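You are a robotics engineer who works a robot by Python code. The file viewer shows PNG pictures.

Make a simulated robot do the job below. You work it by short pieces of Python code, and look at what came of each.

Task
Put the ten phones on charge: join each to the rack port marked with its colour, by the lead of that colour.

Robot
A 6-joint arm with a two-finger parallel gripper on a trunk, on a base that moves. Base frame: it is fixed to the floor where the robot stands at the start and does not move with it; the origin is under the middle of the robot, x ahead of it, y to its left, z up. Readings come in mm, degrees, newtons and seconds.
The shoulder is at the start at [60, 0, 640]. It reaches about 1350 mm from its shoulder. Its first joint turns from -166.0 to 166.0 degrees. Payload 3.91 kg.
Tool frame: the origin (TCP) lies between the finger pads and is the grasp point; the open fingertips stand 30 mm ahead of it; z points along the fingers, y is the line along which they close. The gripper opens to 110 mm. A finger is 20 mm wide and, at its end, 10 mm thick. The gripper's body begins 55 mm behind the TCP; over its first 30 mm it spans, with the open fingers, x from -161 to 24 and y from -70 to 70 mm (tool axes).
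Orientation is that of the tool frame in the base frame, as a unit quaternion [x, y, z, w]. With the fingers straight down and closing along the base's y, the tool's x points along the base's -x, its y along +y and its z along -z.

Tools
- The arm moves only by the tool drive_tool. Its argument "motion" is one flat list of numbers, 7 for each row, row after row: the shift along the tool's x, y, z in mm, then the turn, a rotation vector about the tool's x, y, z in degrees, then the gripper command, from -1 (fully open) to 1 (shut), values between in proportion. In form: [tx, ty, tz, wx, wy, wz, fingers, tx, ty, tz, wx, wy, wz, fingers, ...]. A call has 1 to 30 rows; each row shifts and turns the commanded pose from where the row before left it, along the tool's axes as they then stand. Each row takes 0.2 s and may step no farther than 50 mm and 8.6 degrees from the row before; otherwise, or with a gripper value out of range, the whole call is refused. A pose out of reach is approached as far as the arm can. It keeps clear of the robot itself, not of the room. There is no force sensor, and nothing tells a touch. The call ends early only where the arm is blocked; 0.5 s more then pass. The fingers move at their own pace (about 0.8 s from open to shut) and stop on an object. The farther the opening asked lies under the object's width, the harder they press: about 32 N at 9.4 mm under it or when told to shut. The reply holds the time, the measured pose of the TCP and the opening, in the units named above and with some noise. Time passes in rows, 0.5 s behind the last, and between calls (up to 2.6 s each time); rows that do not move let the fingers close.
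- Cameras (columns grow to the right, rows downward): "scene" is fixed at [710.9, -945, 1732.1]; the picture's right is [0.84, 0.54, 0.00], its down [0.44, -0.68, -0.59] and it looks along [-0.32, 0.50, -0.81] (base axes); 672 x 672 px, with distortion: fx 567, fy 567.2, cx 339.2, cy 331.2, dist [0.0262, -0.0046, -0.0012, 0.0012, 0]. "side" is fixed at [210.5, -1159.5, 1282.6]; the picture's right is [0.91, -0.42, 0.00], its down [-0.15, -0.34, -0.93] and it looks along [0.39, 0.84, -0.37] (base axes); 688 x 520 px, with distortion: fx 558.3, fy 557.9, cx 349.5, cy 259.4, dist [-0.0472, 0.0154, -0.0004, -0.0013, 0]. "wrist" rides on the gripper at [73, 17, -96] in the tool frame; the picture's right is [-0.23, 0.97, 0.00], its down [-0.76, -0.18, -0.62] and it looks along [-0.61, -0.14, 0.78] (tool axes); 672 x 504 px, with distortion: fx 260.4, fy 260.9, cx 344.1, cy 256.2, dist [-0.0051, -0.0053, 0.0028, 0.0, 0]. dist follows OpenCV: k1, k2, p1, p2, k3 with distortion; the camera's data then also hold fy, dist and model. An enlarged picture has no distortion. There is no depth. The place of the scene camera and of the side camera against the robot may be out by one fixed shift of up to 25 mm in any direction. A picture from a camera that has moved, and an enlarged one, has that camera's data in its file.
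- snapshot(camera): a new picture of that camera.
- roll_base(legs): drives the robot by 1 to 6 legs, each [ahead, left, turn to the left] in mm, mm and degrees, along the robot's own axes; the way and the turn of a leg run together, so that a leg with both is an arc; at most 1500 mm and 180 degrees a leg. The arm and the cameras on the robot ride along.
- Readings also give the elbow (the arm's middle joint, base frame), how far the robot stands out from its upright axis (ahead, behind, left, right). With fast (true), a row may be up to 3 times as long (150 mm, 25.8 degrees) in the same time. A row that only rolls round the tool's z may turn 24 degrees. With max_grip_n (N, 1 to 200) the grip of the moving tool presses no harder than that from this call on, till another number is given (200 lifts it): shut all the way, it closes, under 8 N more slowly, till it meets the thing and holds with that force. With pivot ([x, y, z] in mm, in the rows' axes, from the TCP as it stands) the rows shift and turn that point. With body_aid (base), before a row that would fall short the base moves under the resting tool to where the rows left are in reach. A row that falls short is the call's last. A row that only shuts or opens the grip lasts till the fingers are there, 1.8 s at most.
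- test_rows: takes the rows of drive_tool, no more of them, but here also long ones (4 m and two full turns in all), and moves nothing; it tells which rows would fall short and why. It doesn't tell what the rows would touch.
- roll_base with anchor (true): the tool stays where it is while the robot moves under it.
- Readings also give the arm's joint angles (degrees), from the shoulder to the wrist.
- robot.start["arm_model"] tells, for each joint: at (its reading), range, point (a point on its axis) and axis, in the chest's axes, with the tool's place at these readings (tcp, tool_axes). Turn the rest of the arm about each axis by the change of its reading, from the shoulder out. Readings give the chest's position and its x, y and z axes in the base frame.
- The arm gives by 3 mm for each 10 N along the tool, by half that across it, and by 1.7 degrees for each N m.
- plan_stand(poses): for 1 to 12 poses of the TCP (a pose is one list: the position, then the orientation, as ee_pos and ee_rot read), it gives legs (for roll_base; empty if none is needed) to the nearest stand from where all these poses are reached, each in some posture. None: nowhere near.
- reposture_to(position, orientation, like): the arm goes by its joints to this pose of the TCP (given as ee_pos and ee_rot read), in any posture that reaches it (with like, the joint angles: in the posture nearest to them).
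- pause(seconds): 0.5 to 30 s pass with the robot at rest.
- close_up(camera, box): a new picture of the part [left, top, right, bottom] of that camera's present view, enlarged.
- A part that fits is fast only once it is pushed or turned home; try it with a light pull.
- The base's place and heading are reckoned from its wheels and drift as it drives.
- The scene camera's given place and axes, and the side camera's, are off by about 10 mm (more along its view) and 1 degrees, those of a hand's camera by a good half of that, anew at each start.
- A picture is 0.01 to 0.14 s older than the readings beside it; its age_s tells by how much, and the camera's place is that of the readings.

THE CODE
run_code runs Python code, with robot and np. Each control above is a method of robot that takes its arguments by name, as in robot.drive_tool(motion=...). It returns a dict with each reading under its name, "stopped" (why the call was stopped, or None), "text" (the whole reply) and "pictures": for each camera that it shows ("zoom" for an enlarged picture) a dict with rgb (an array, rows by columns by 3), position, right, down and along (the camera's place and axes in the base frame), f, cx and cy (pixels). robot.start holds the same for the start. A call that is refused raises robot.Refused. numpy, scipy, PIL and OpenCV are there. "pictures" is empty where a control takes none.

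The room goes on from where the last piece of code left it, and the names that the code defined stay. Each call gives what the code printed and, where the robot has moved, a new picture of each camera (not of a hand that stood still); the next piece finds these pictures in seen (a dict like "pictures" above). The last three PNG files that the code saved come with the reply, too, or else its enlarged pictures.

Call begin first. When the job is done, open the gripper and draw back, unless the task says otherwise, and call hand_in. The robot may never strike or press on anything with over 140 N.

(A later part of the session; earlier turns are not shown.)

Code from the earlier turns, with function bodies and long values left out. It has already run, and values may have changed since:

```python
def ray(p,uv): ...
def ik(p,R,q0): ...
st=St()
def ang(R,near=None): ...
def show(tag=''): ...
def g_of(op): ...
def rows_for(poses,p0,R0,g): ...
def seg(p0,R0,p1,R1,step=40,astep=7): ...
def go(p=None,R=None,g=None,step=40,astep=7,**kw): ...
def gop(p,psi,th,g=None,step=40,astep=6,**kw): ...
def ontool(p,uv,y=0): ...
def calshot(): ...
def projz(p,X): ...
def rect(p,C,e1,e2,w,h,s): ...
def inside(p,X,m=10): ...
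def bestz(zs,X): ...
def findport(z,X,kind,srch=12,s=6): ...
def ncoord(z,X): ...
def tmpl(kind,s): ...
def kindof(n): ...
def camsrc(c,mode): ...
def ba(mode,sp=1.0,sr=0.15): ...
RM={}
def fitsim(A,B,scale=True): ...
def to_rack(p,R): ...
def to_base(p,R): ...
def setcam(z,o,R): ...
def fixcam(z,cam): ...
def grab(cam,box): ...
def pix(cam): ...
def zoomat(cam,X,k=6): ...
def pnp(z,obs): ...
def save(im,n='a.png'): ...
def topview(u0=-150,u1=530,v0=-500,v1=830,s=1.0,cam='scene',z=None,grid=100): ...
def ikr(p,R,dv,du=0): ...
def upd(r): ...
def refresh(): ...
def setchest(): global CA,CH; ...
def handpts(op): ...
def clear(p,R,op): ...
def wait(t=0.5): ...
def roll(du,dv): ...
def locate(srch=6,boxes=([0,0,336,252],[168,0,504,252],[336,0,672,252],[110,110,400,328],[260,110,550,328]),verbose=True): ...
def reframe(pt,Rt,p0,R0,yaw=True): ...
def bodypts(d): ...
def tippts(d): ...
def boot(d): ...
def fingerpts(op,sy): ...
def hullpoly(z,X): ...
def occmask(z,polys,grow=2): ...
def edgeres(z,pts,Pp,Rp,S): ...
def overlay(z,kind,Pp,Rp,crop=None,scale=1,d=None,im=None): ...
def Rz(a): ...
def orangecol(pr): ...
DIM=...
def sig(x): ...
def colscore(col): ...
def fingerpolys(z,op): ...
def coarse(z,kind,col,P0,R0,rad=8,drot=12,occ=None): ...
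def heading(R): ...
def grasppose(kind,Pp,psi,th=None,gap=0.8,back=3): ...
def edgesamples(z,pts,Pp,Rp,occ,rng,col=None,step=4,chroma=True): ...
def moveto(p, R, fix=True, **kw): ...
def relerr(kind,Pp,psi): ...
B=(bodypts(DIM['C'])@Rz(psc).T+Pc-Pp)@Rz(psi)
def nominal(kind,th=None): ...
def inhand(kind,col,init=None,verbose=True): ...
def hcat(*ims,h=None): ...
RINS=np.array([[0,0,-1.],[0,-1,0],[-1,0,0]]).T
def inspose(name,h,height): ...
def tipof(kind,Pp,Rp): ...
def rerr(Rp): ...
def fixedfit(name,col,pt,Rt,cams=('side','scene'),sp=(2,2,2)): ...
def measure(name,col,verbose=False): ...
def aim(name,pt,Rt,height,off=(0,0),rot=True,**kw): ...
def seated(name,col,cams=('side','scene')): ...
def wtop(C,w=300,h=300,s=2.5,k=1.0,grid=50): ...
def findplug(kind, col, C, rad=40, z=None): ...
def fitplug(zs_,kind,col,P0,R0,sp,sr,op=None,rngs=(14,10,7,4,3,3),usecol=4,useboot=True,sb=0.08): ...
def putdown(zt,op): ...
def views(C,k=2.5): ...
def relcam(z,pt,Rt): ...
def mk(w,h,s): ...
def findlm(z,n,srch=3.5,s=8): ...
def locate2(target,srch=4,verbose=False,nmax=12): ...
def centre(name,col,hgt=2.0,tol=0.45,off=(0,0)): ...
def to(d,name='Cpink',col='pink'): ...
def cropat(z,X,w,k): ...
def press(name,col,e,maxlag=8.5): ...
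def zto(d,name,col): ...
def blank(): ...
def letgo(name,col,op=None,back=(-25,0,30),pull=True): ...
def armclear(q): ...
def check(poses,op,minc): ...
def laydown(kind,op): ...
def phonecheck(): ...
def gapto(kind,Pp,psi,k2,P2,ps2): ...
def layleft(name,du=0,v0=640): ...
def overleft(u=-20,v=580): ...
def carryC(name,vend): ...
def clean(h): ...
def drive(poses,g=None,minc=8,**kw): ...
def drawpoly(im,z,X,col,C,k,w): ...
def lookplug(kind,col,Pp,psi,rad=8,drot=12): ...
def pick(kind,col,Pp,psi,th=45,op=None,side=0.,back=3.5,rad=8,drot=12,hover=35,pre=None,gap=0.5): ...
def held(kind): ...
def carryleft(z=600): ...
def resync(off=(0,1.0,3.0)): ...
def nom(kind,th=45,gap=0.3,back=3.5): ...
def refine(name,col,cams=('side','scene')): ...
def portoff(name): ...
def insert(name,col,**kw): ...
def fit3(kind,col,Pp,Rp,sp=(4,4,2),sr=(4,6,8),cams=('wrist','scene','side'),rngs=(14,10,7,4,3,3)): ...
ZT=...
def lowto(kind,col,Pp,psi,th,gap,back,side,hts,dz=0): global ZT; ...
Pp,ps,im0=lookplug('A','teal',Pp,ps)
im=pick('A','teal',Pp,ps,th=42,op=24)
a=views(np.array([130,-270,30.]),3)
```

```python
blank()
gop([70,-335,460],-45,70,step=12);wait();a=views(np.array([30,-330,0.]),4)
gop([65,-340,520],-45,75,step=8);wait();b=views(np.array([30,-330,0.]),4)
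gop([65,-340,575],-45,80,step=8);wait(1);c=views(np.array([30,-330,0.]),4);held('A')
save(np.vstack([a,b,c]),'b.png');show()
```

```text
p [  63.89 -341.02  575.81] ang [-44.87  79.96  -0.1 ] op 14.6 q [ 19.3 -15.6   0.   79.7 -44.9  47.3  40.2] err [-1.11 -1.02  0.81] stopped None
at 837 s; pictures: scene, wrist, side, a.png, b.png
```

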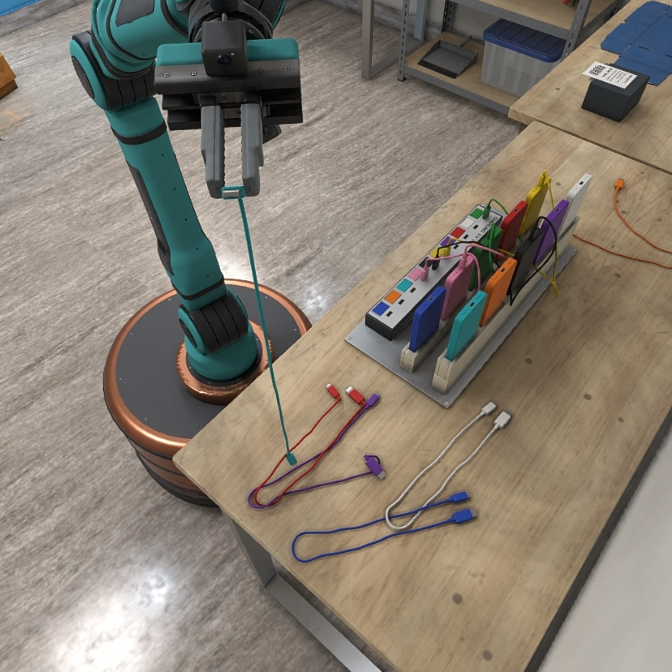

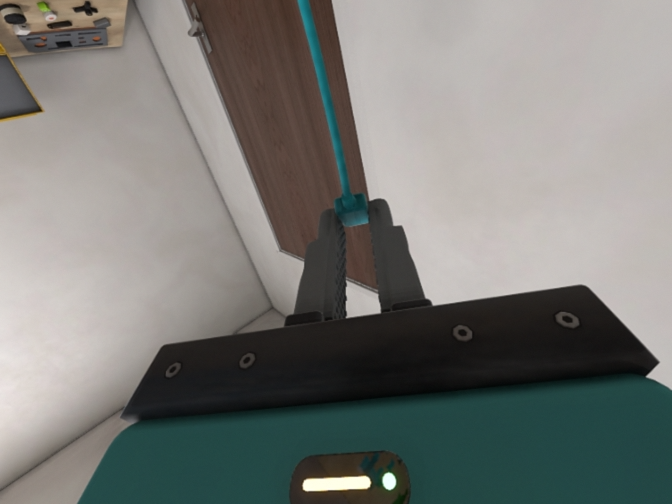

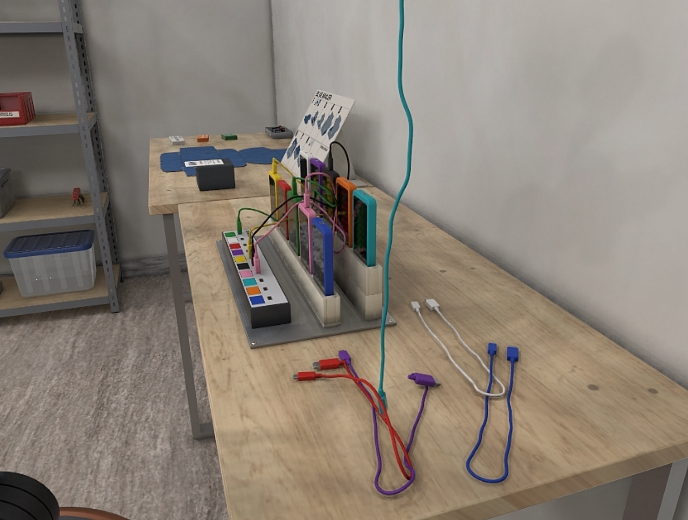

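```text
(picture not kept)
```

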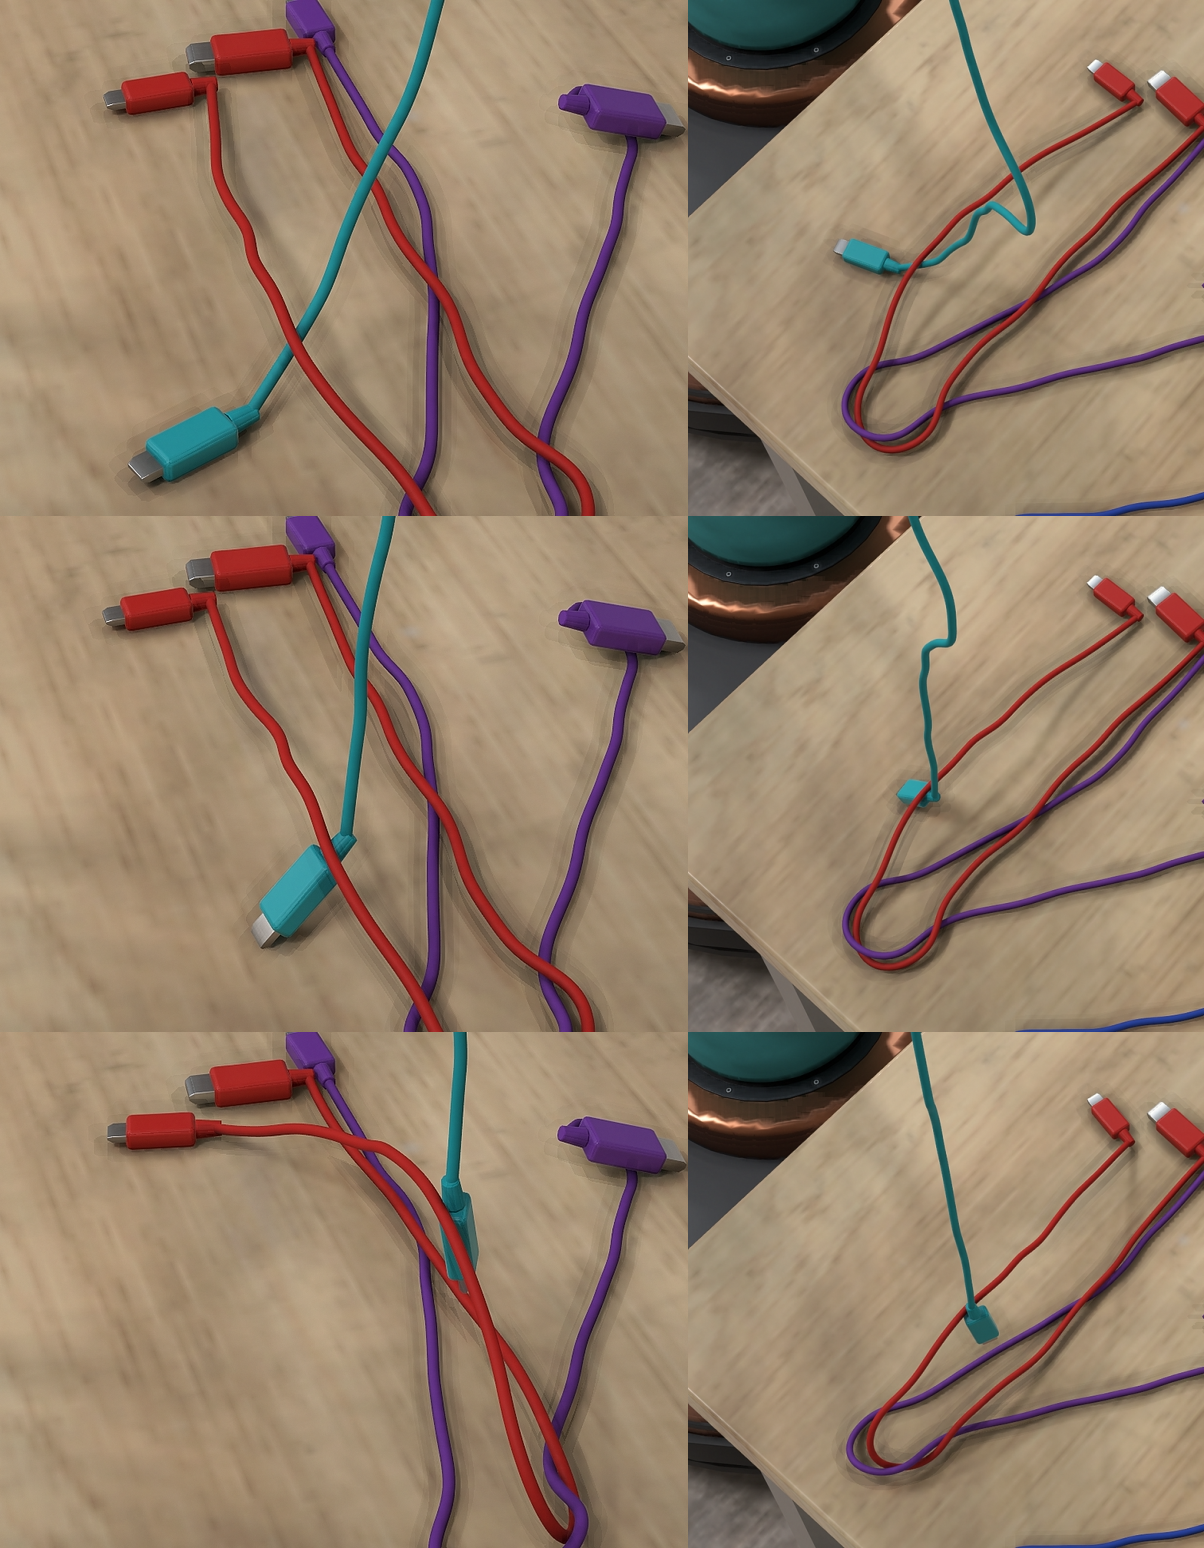

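```python
blank()
def shake(d,n=3):
    p=st.cp.copy();d=np.array(d,float);drive([(p+d*s,st.cR) for s in [1,-1]*n+[0]])
gop([75,-340,560],-45,80,step=8)
shake([0,0,-22]);wait(1);held('A')
save(views(np.array([50,-330,0.]),4),'b.png');show()
```

```text
p [  74.8  -342.86  560.85] ang [-44.89  79.99  -0.09] op 14.6 q [ 19.1 -15.5   0.   81.5 -46.4  46.1  42.2] err [-0.2  -2.86  0.85] stopped None
at 842 s; pictures: scene, wrist, side, a.png, b.png
```

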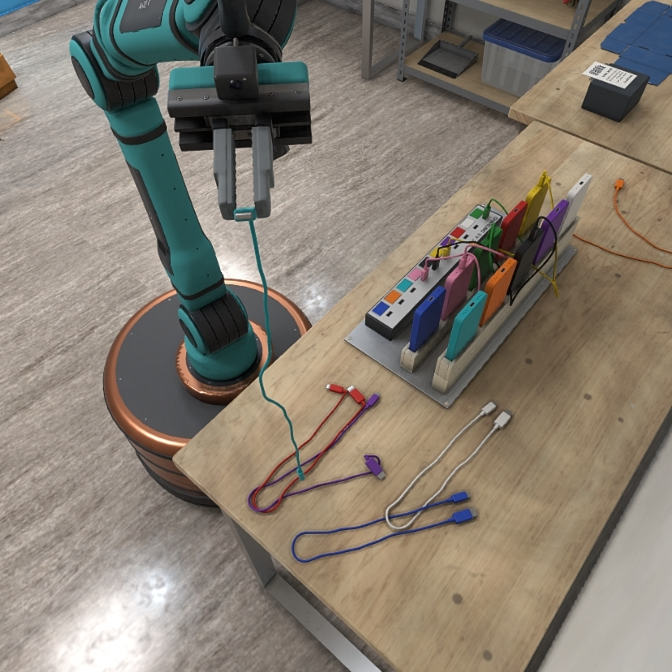

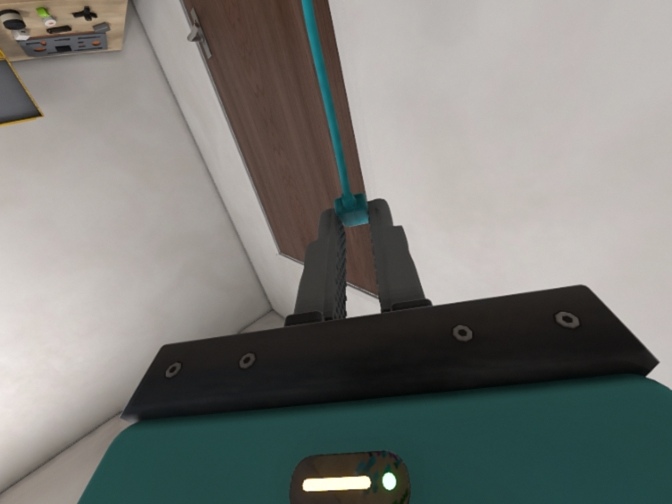

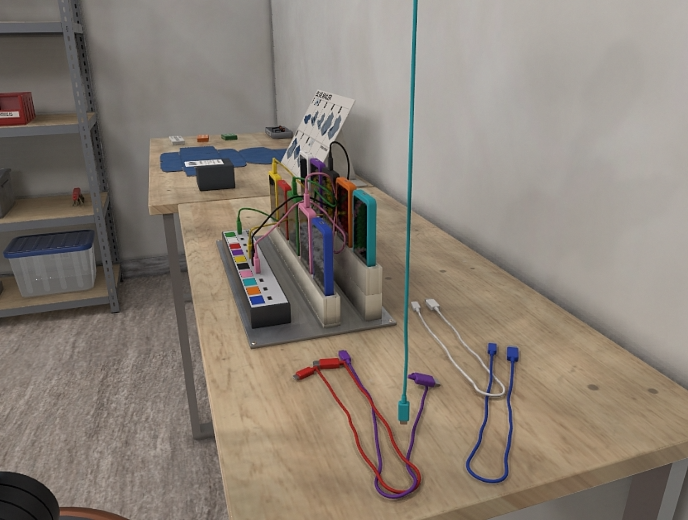

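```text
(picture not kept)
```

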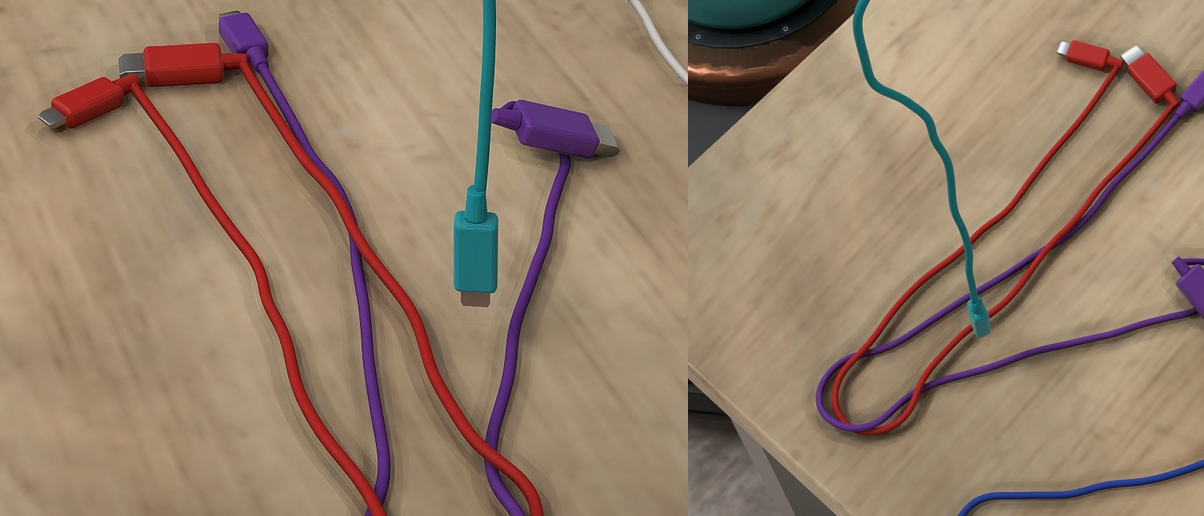

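```python
blank()
gop([40,-345,590],-15,80,step=10)
gop([-50,-360,585],80,80,step=10,astep=4);wait(2);held('A')
B=st.p+st.R@(st.h[0]+st.h[1]@np.array([-22,0,0]));print(B)
save(views(np.array([B[0],B[1],20.]),5),'b.png');show()
```

```text
Traceback (most recent call last):
  File "code115", line 3, in <module>
    gop([-50,-360,585],80,80,step=10,astep=4);wait(2);held('A')
    ~~~^^^^^^^^^^^^^^^^^^^^^^^^^^^^^^^^^^^^^^
  File "code6", line 11, in gop
    r=drive(poses,g,**kw);st.psi=psi;return r
  File "code81", line 5, in drive
    check(poses,op,minc)
    ~~~~~^^^^^^^^^^^^^^^
  File "code51", line 16, in check
    if not ok or np.abs(q2-q).max()>45: raise RuntimeError('ik row %d %s %s'%(k,p,q2))
                                        ^^^^^^^^^^^^^^^^^^^^^^^^^^^^^^^^^^^^^^^^^^^^^^
RuntimeError: ik row 18 [ -31.25 -356.88  586.04] [ 60.73  -0.6    0.    64.93  91.53 116.53 -66.12]
at 844 s; pictures: scene, wrist, side, a.png
```

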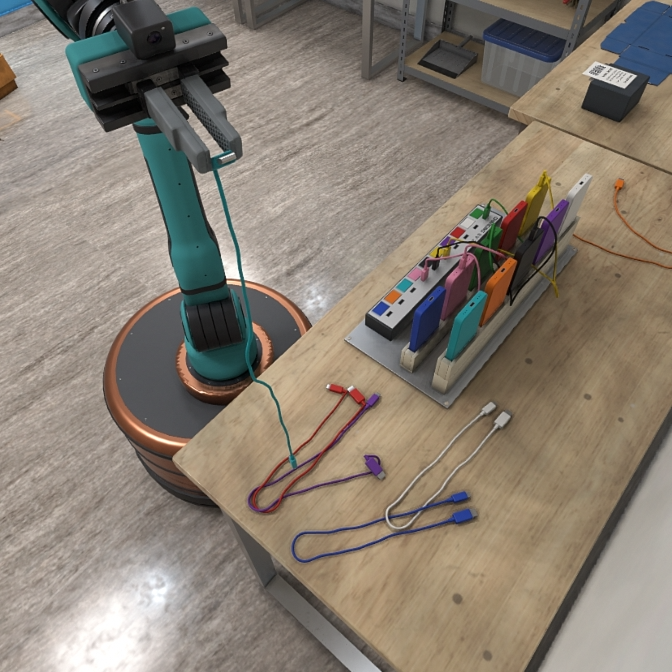

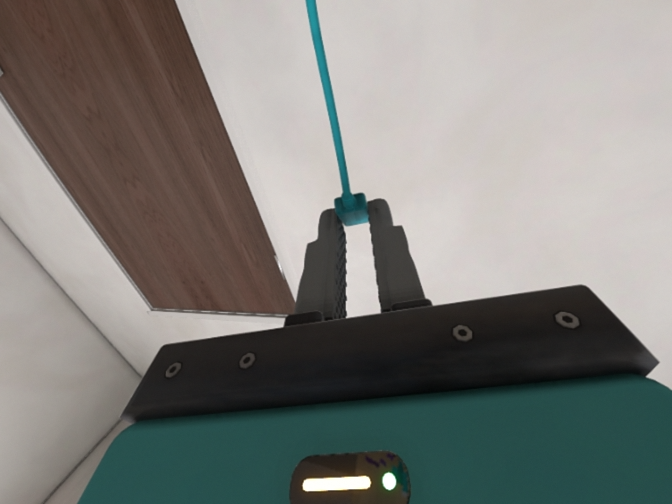

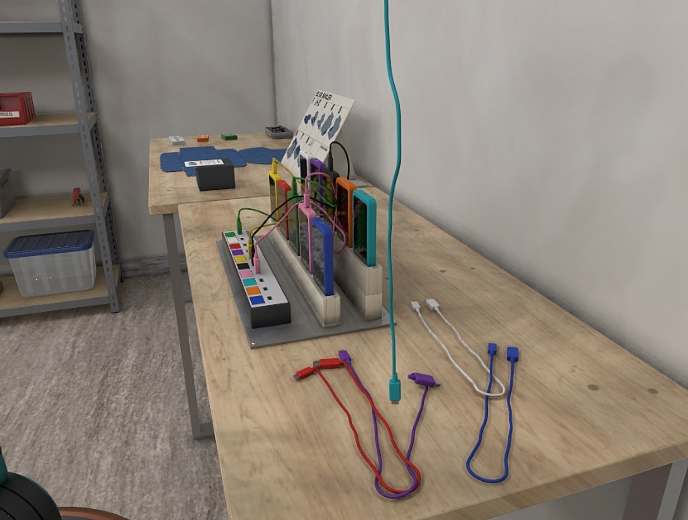

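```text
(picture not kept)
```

```python
blank()
gop([-45,-355,585],-15,75,step=8,astep=4);wait(2);held('A')
B=st.p+st.R@(st.h[0]+st.h[1]@np.array([-22,0,0]));print(B)
S0=zoomat('scene',np.array([B[0],B[1],20.]),6);D0=zoomat('side',np.array([B[0],B[1],20.]),6)
for z in(S0,D0):
    d=z['position']-B;print(np.degrees(np.arctan2(d[1],d[0])))
save(hcat(D0['rgb'],S0['rgb']),'b.png');show()
```

```text
[ -37.44 -360.2   562.57]
-27.185613709818558
-101.81856072360125
 p [ -45.86 -357.82  587.42] ang [-15.02  75.21  -0.35] op 14.6 q [ 50.8 -21.8   0.   80.7  36.   53.9 -31.8] err [-0.86 -2.82  2.42] stopped None
at 851 s; pictures: scene, wrist, side, a.png, b.png
```

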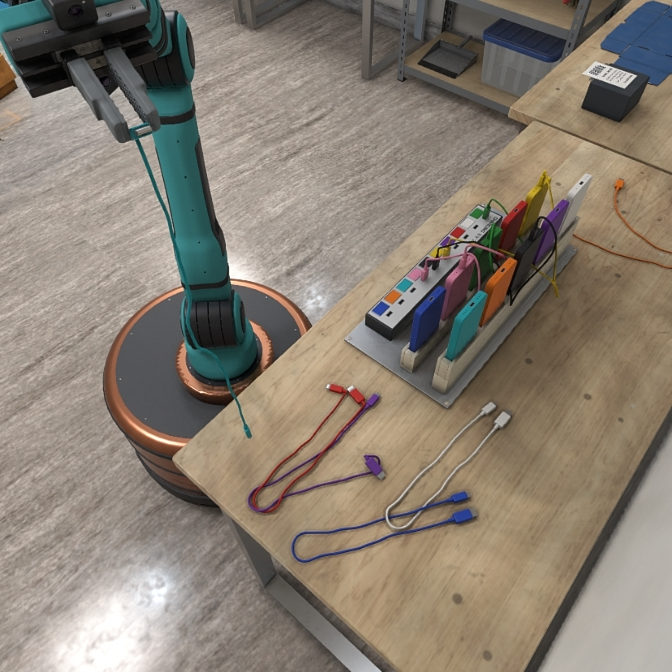

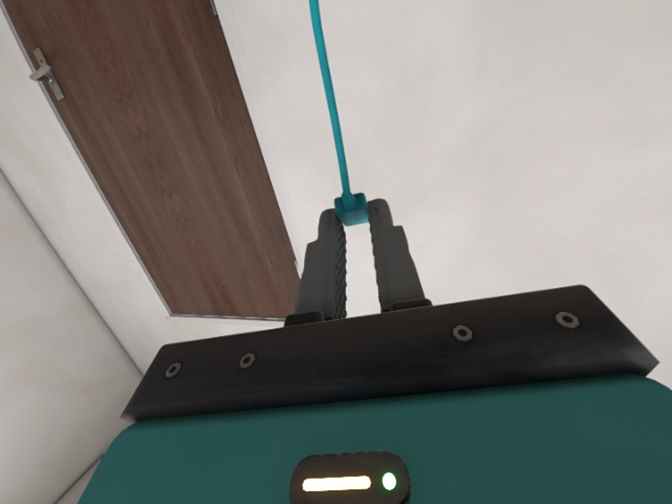

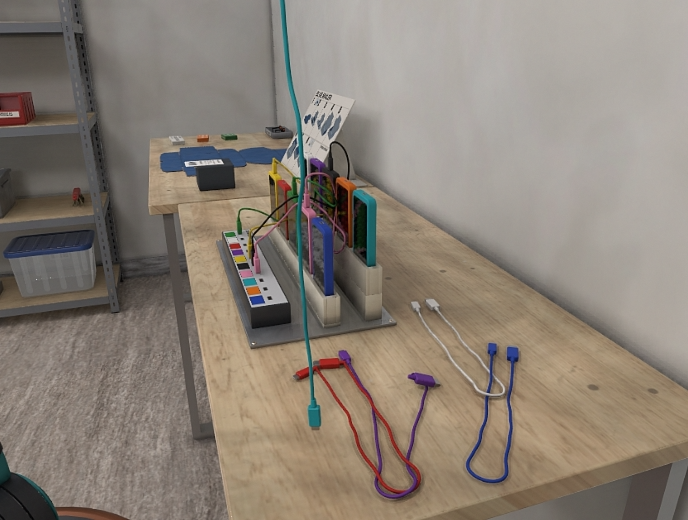

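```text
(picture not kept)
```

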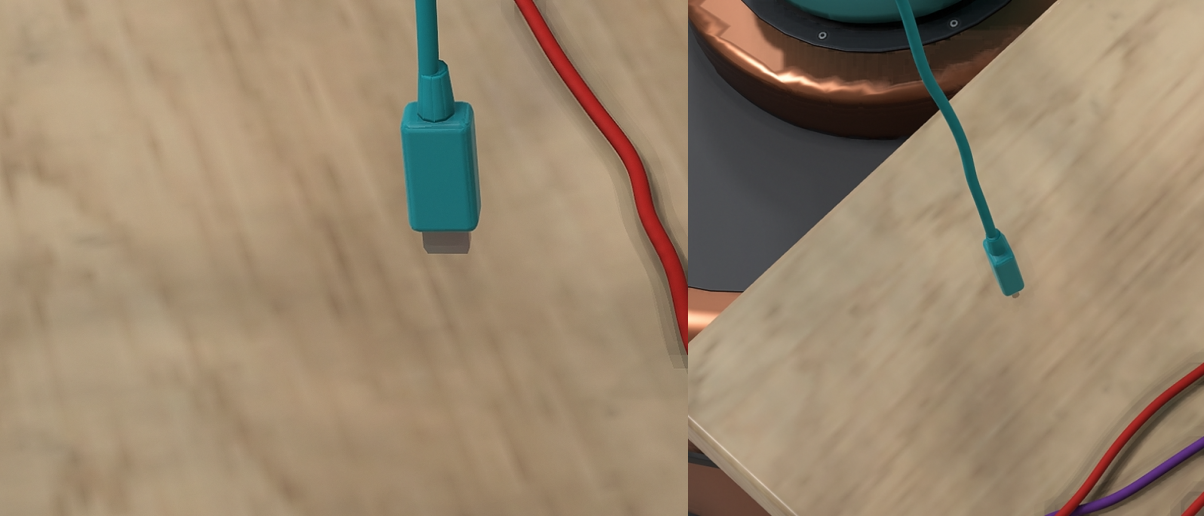

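```python
blank()
def tri2(zs,uvs):
    A=np.zeros((3,3));b=np.zeros(3)
    for z,uv in zip(zs,uvs):
        o,d=ray(z,np.array(uv,float));d=d/np.linalg.norm(d);M=np.eye(3)-np.outer(d,d);A+=M;b+=M@o
    return np.linalg.solve(A,b)
k=S0['rgb'].shape[0]/516
T=tri2([D0,S0],[(446,250),((1015-688)*k,296*k)]);print(T,T[2]-ZT,D0['rgb'].shape,S0['rgb'].shape)
zt=585-(T[2]-ZT)
gop([-55,-355,zt+6],-15,75,step=8);wait(1.5)
gop([-55,-345,zt-5],-15,75,step=4)
gop([-55,-270,zt-35],-10,72,step=8);wait()
a=views(np.array([-45,-340,-10.]),5)
save(a,'b.png');show()
```

```text
[ -15.62 -349.99    6.58] 48.77825804184774 (516, 688, 3) (672, 672, 3)
 p [ -55.89 -269.33  501.45] ang [-9.97 71.99 -0.27] op 14.6 q [ 39.8 -30.    0.   94.2  30.   49.4 -28.5] err [-0.89  0.67  0.22] stopped None
at 862 s; pictures: scene, wrist, side, a.png, b.png
```

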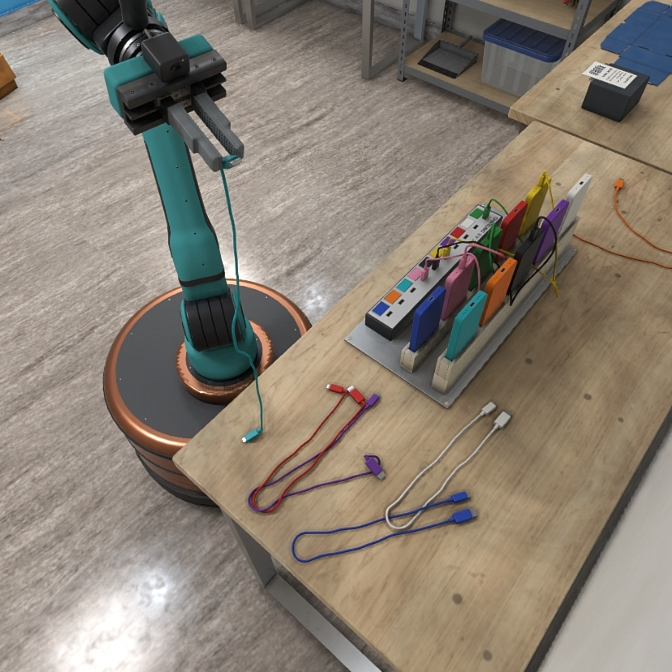

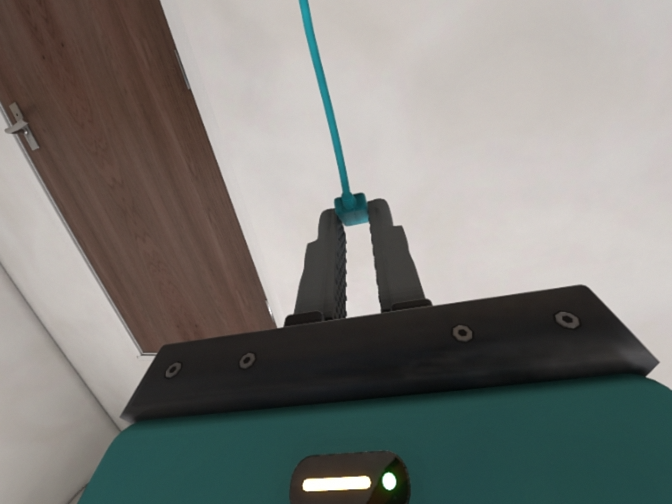

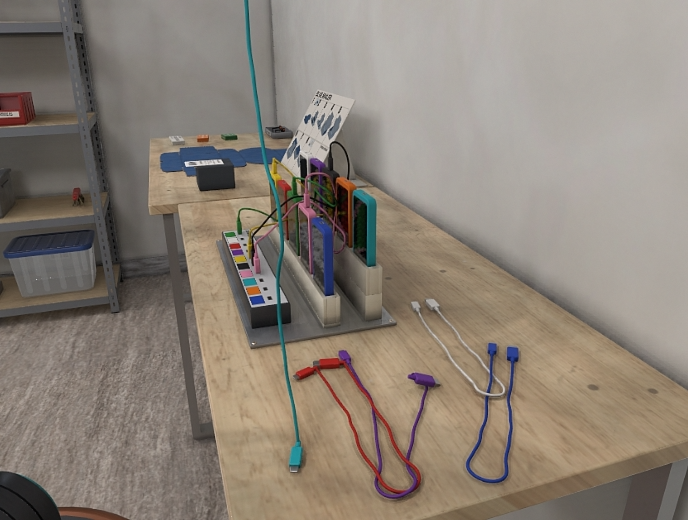

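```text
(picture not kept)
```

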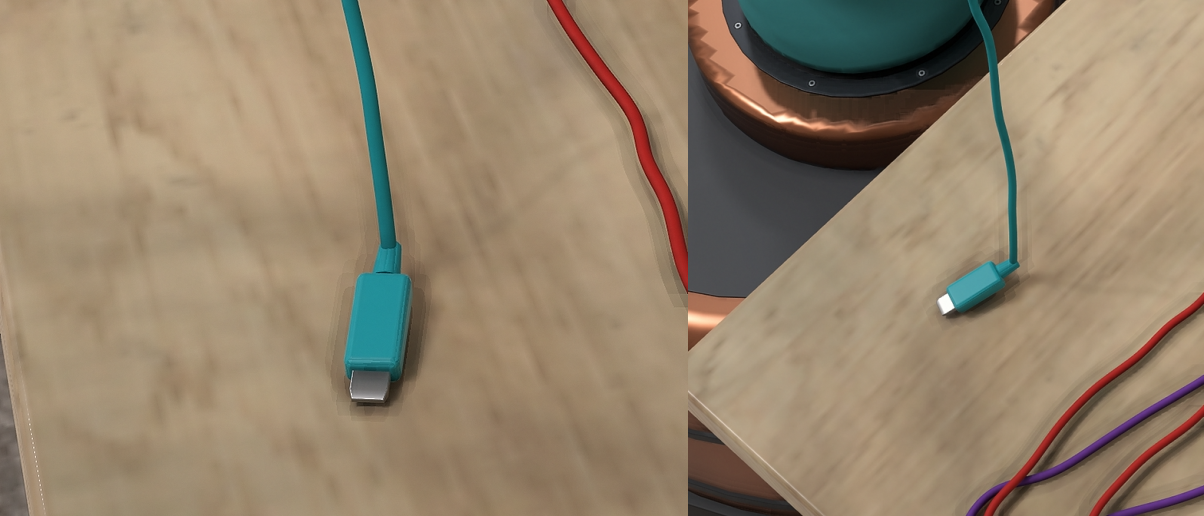

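```python
blank()
gop([-55,-190,430],0,55,step=15)
gop([-55,-100,340],45,30,step=15,astep=5)
gop([-55,-20,240],115,5,step=15,astep=5)
gop([-45,55,150],180,-42,step=15,astep=5)
p,R=inspose('Ateal',st.h,30);go(p,R,step=12);wait();held('A')
pt,Rt,im=refine('Ateal','teal')
save(np.vstack([im[:,:1204],views(np.array([-10,-60,20.]),2.5)]),'b.png');show()
```

```text
refine x [-1.8   0.15  0.17 -0.03 -0.84 -0.05 -0.08 -0.05 -0.  ] [79, 61, 56] 0.46
 p [-26.11  72.76  67.46] ang [179.87 -47.63   0.14] op 14.6 q [ -31.1  -26.8    0.   131.2  -41.7   42.6 -119.7] err [-0.5  -3.28 -1.38] stopped None
at 878 s; pictures: scene, wrist, side, a.png, b.png
```

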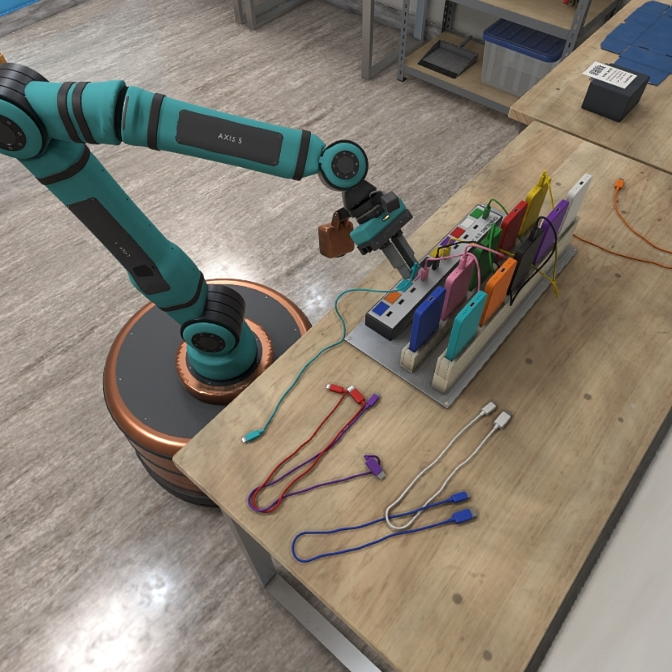

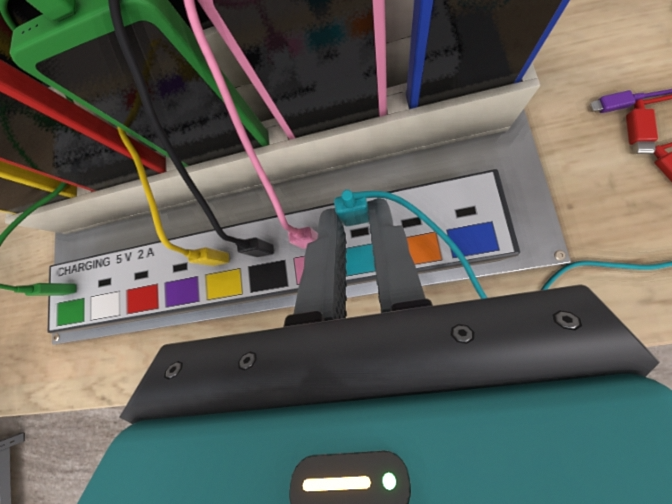

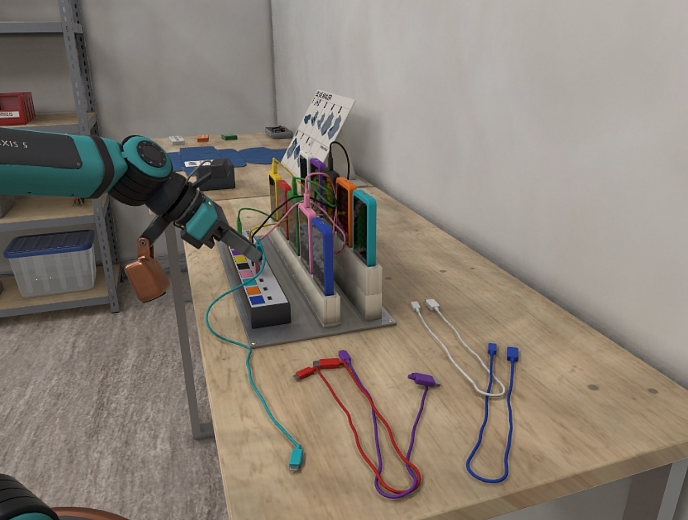

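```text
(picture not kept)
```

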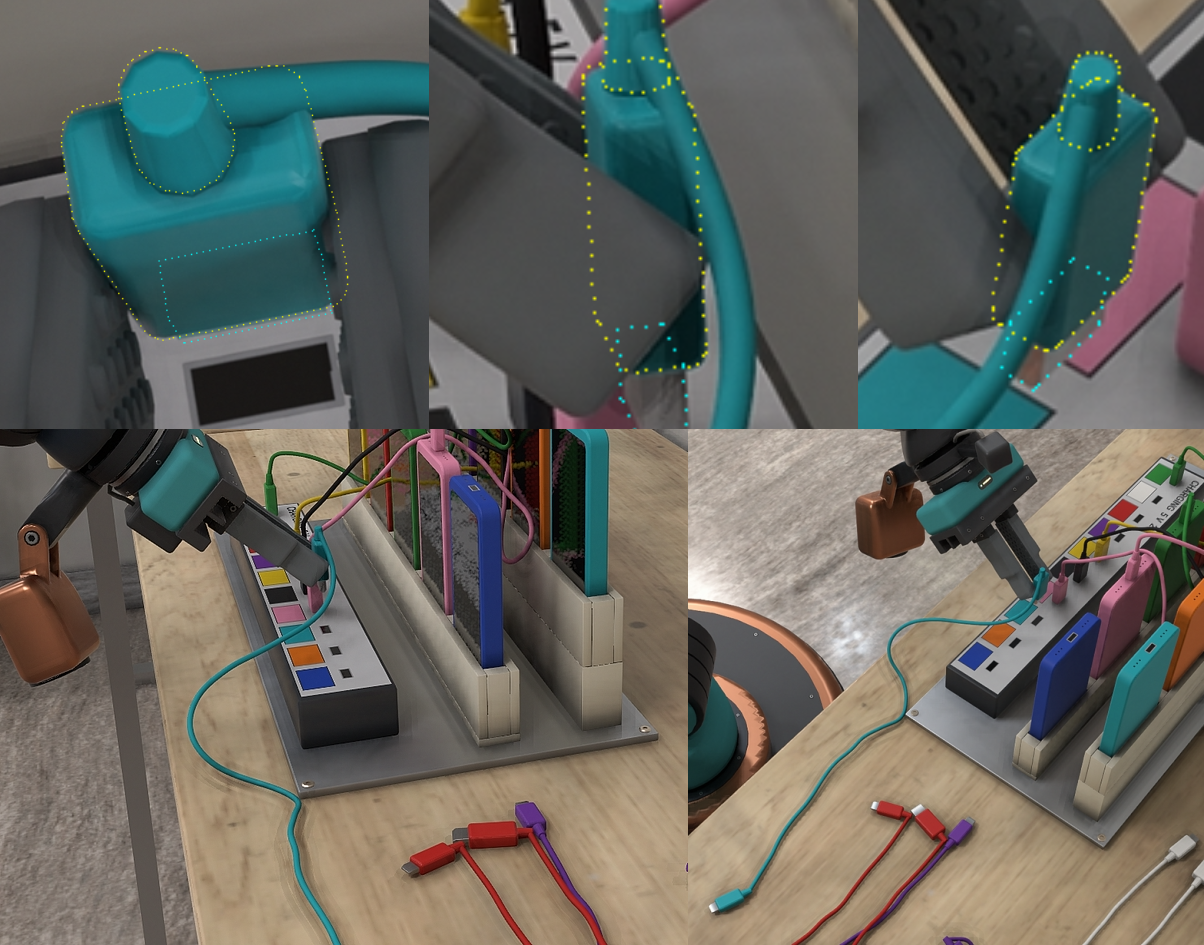

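```python
blank()
name,col='Ateal','teal'
off=portoff(name);pt,Rt,e=measure(name,col)
aim(name,pt,Rt,8,off,step=8,minc=0);wait();pt,Rt,e=measure(name,col)
save(hcat(zoomat('wrist',RM[name]+[0,0,15],3)['rgb'],views(RM[name]+[0,0,15],6)),'b.png');show()
```

```text
wrist: tip [-1.32 -2.68 31.57] rot [-0.1   0.95 -0.15]
  wrist: tip [-0.2  -0.7   7.98] rot [0.17 0.18 0.29]
 p [-24.74  73.42  43.37] ang [-179.78  -48.68   -0.15] op 14.6 q [ -31.2  -26.4    0.   133.9  -45.2   39.5 -115.6] err [ 0.17 -5.16 -1.49] stopped None
at 880 s; pictures: scene, wrist, side, a.png, b.png
```

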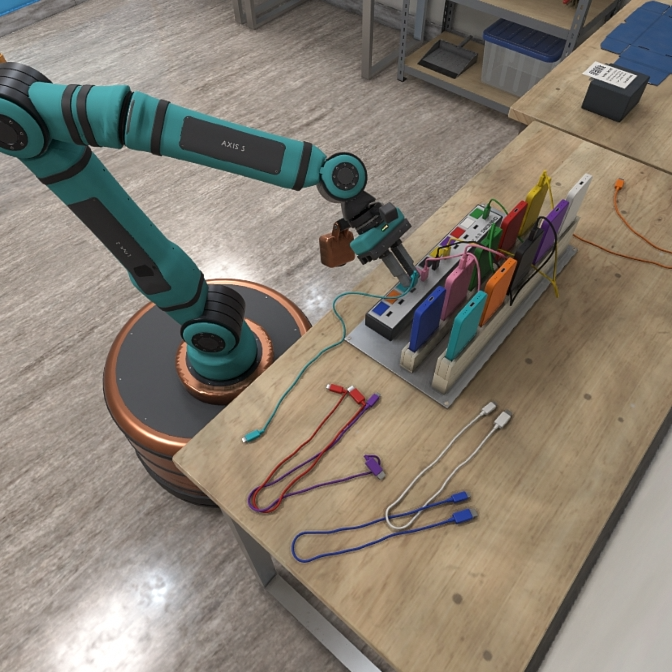

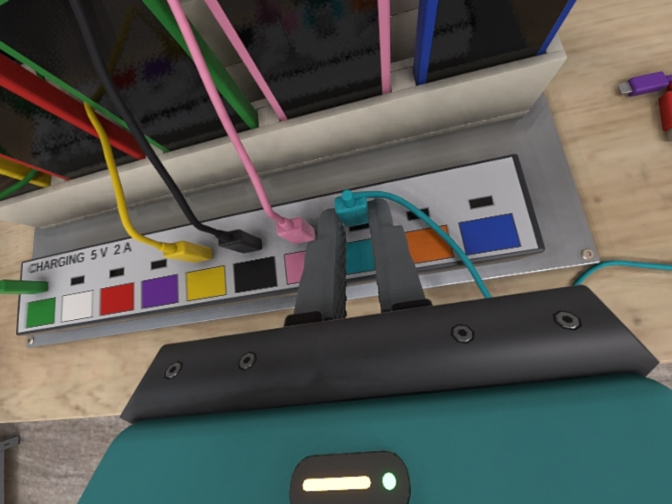

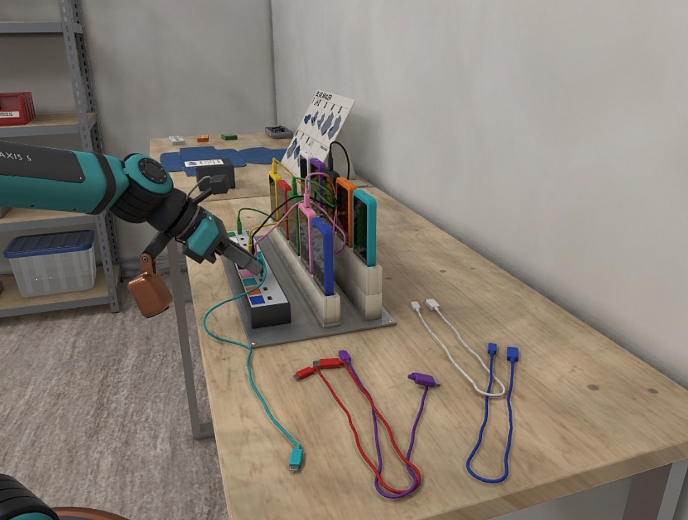

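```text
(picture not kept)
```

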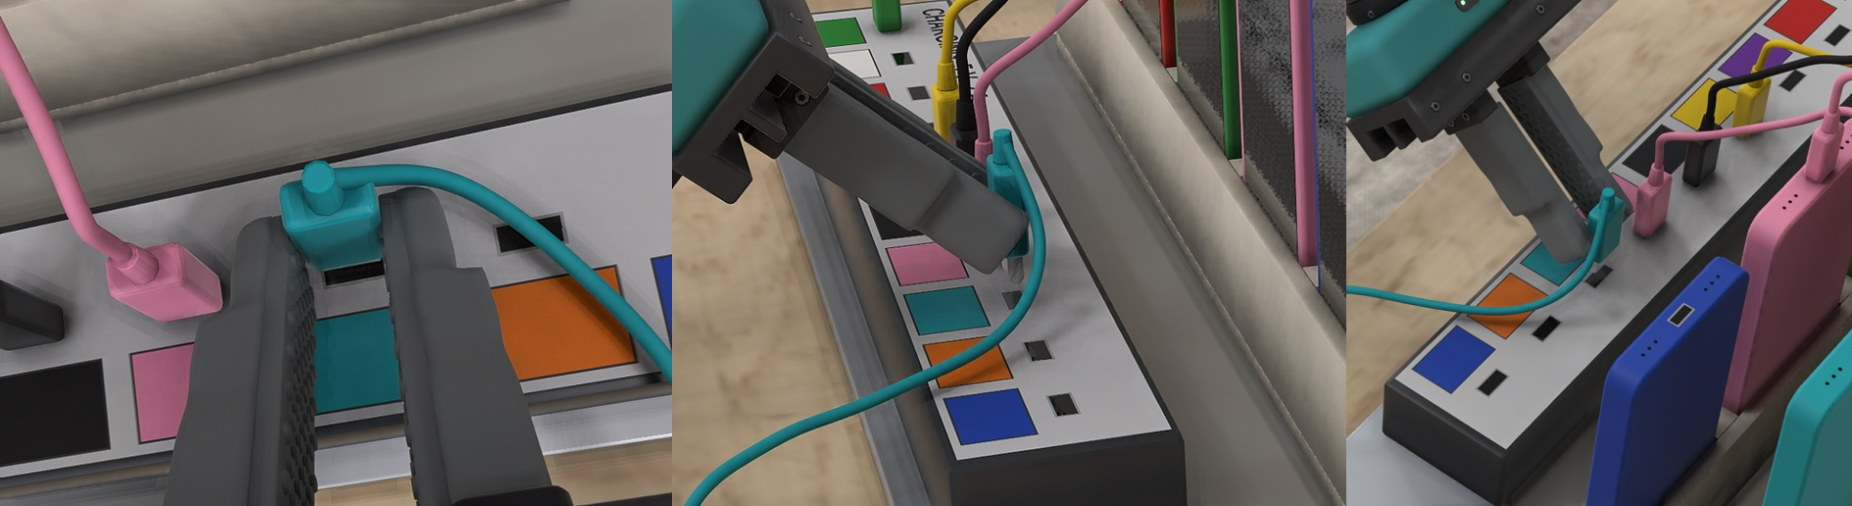

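```python
blank()
aim(name,pt,Rt,3.5,off,rot=np.abs(rerr(Rt@st.h[1])).max()>0.6,step=5,minc=0);wait()
e=centre(name,col,off=off);press(name,col,e)
im=letgo(name,col)
save(im,'b.png');show()
```

```text
wrist: tip [0.07 0.77 3.63] rot [0.22 0.36 0.29]
  wrist: tip [0.06 0.21 1.75] rot [0.18 0.24 0.29]
cmd -5.0  wrist: tip [-0.29 -0.15 -2.34] rot [0.25 0.07 0.36]
cmd -12.0  wrist: tip [-0.27 -0.08 -7.96] rot [ 0.24 -0.09  0.32]
cmd -14.0  wrist: tip [-0.25 -0.09 -7.97] rot [ 0.07 -0.32  0.32]
cmd -6.3  wrist: tip [-0.28 -0.   -7.86] rot [0.06 0.31 0.24]
seated? Ateal tip [-0.01  0.48 -8.24] rot [ 1.37 -0.86  0.16] 177 0.21
 p [-62.84  73.85  65.5 ] ang [-179.61  -48.73   -0.17] op 23.0 q [ -35.8  -30.1    0.   133.6  -44.3   45.5 -115. ] err [-1.09 -4.89 -0.63] stopped None
at 893 s; pictures: scene, wrist, side, a.png, b.png
```

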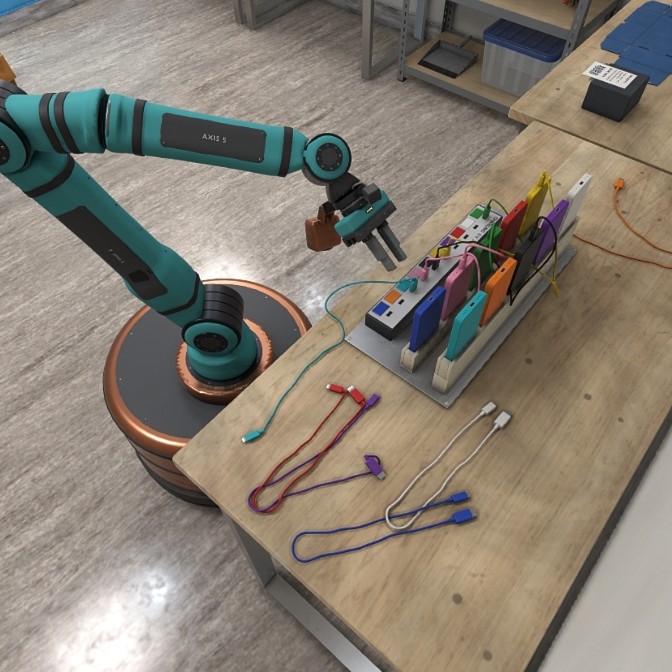

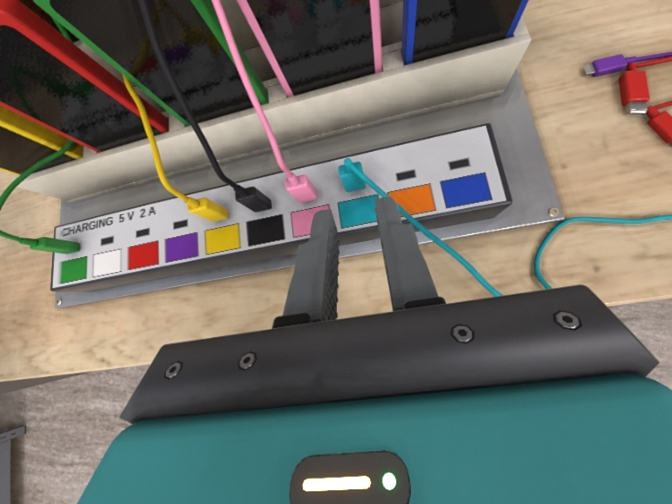

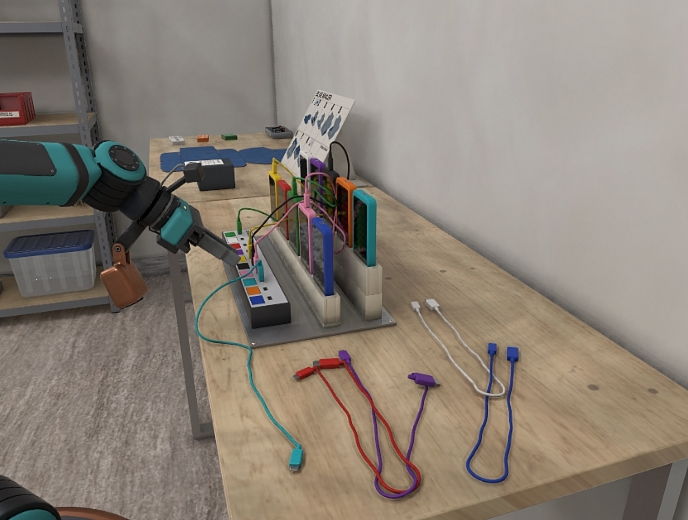

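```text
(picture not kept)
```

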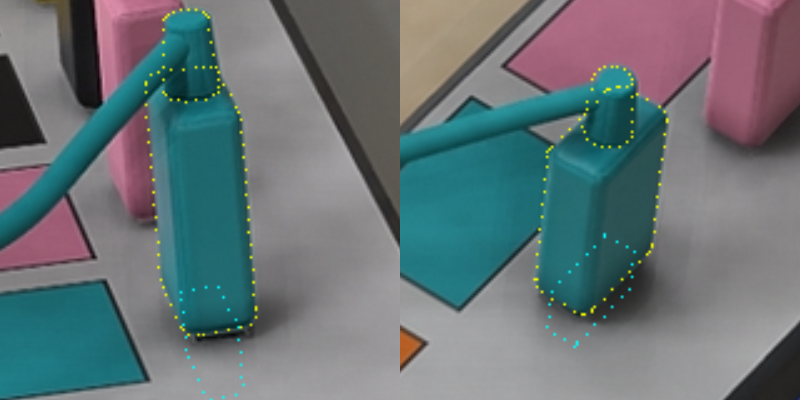

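```python
blank()
ims=[seated('A'+c,c) for c in('teal','pink','black','green')]
save(np.vstack([np.hstack(ims[:2]),np.hstack(ims[2:])]),'b.png')
P=st.h[1].T@((np.array([[x,0,30] for x in(-10,10)])-st.h[0]).T);print(P.T)
```

```text
seated? Ateal tip [-0.01  0.48 -8.24] rot [ 1.36 -0.87  0.16] 177 0.21
seated? Apink tip [ 0.14 -0.26 -8.84] rot [-0.12 -1.17  1.04] 132 0.27
seated? Ablack tip [ 0.09 -0.31 -9.37] rot [-0.72 -0.03  0.69] 167 0.27
seated? Agreen tip [ 0.    0.18 -9.16] rot [ 0.43 -0.12 -0.26] 157 0.29
[[13.69 -0.18  9.78]
 [-1.3  -0.19 -3.46]]
at 893 s; pictures: a.png, b.png
```

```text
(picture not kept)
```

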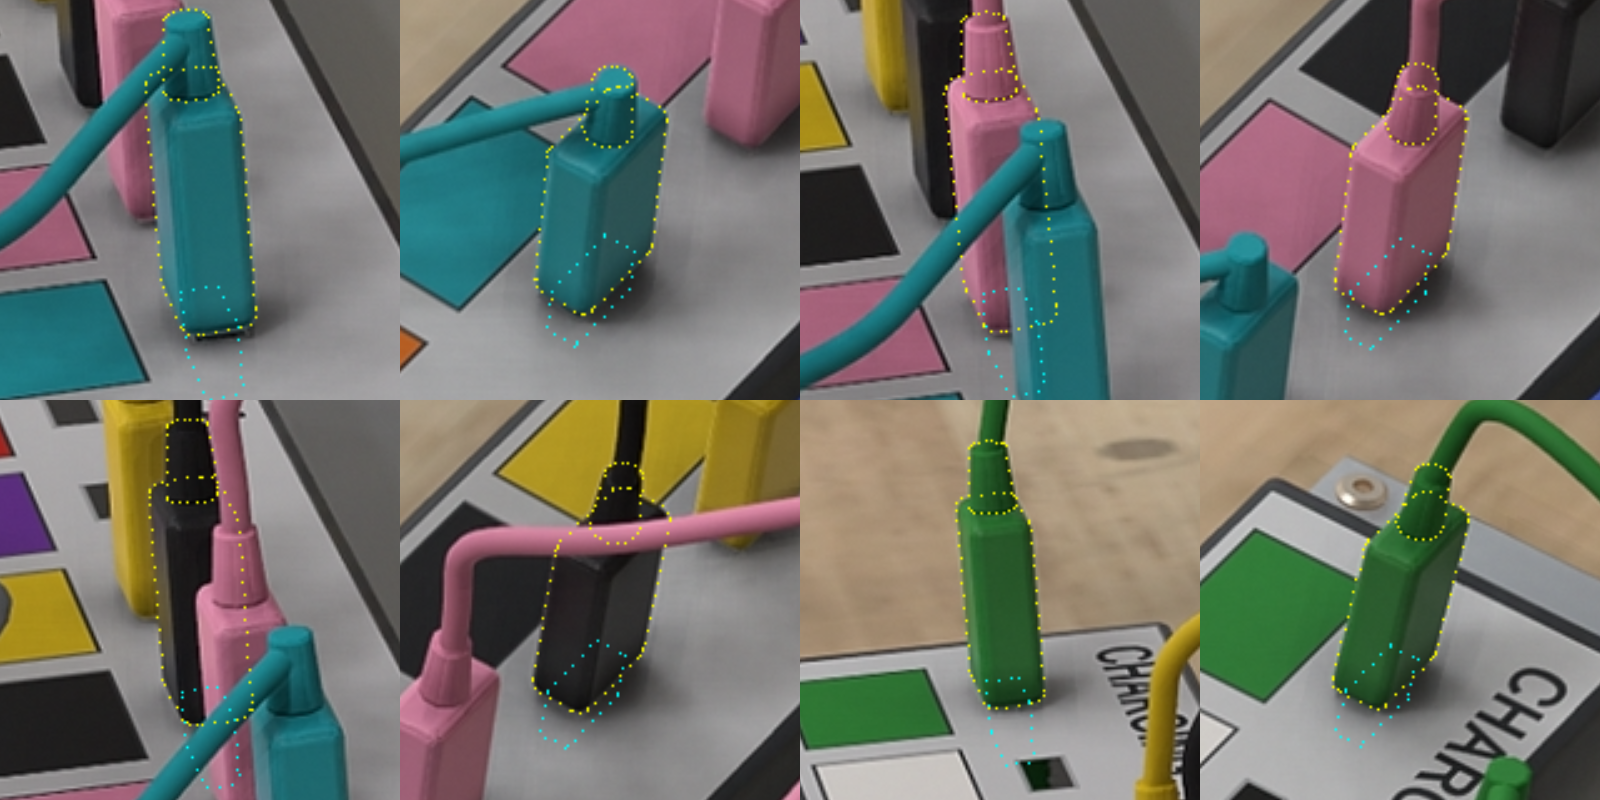

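```python
blank()
def repress(name,col,tipz,h,op=None):
    kind=name[0];op=op or DIM[kind]['W']+7
    st.h=st.h0=h
    p,R=inspose(name,h,tipz);go(p+[-10,0,10],R,g=g_of(op),step=10,minc=-18);wait()
    for k in range(2):
        pt,Rt=locate2(name);d=p+([-4,0,4] if k==0 else 0)-pt;print(' d',d);go(st.cp+d,step=4,minc=-18);wait()
    pt,Rt=locate2(name);print(' left',p-pt)
    go(g=1.0,minc=-18);wait();print(' op',st.op)
    pt,Rt=locate2(name);d=DIM[kind];Pp=RM[name]+[0,0,tipz+d['L']/2+d['tl']]
    st.h=st.h0=(Rt.T@(Pp-pt),Rt.T@RINS);e=measure(name,col)[2];st.z0=st.cp[2]-e[2]
    for dd in(-4,-7): e=zto(tipz+dd,name,col)
    st.depth=e[2]
    return letgo(name,col,op=op)
im=repress('Ateal','teal',-8.2,nom('A',45,0.5,6))
save(im,'b.png');show()
```

```text
Traceback (most recent call last):
  File "code122", line 15, in <module>
    im=repress('Ateal','teal',-8.2,nom('A',45,0.5,6))
  File "code122", line 7, in repress
    pt,Rt=locate2(name);d=p+([-4,0,4] if k==0 else 0)-pt;print(' d',d);go(st.cp+d,step=4,minc=-18);wait()
          ~~~~~~~^^^^^^
  File "code43", line 37, in locate2
    if len(obs)<3: raise RuntimeError('few landmarks %s'%nn)
                   ^^^^^^^^^^^^^^^^^^^^^^^^^^^^^^^^^^^^^^^^^
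RuntimeError: few landmarks ['Ablue', 'Sblue']
at 895 s; pictures: scene, wrist, side, a.png
```

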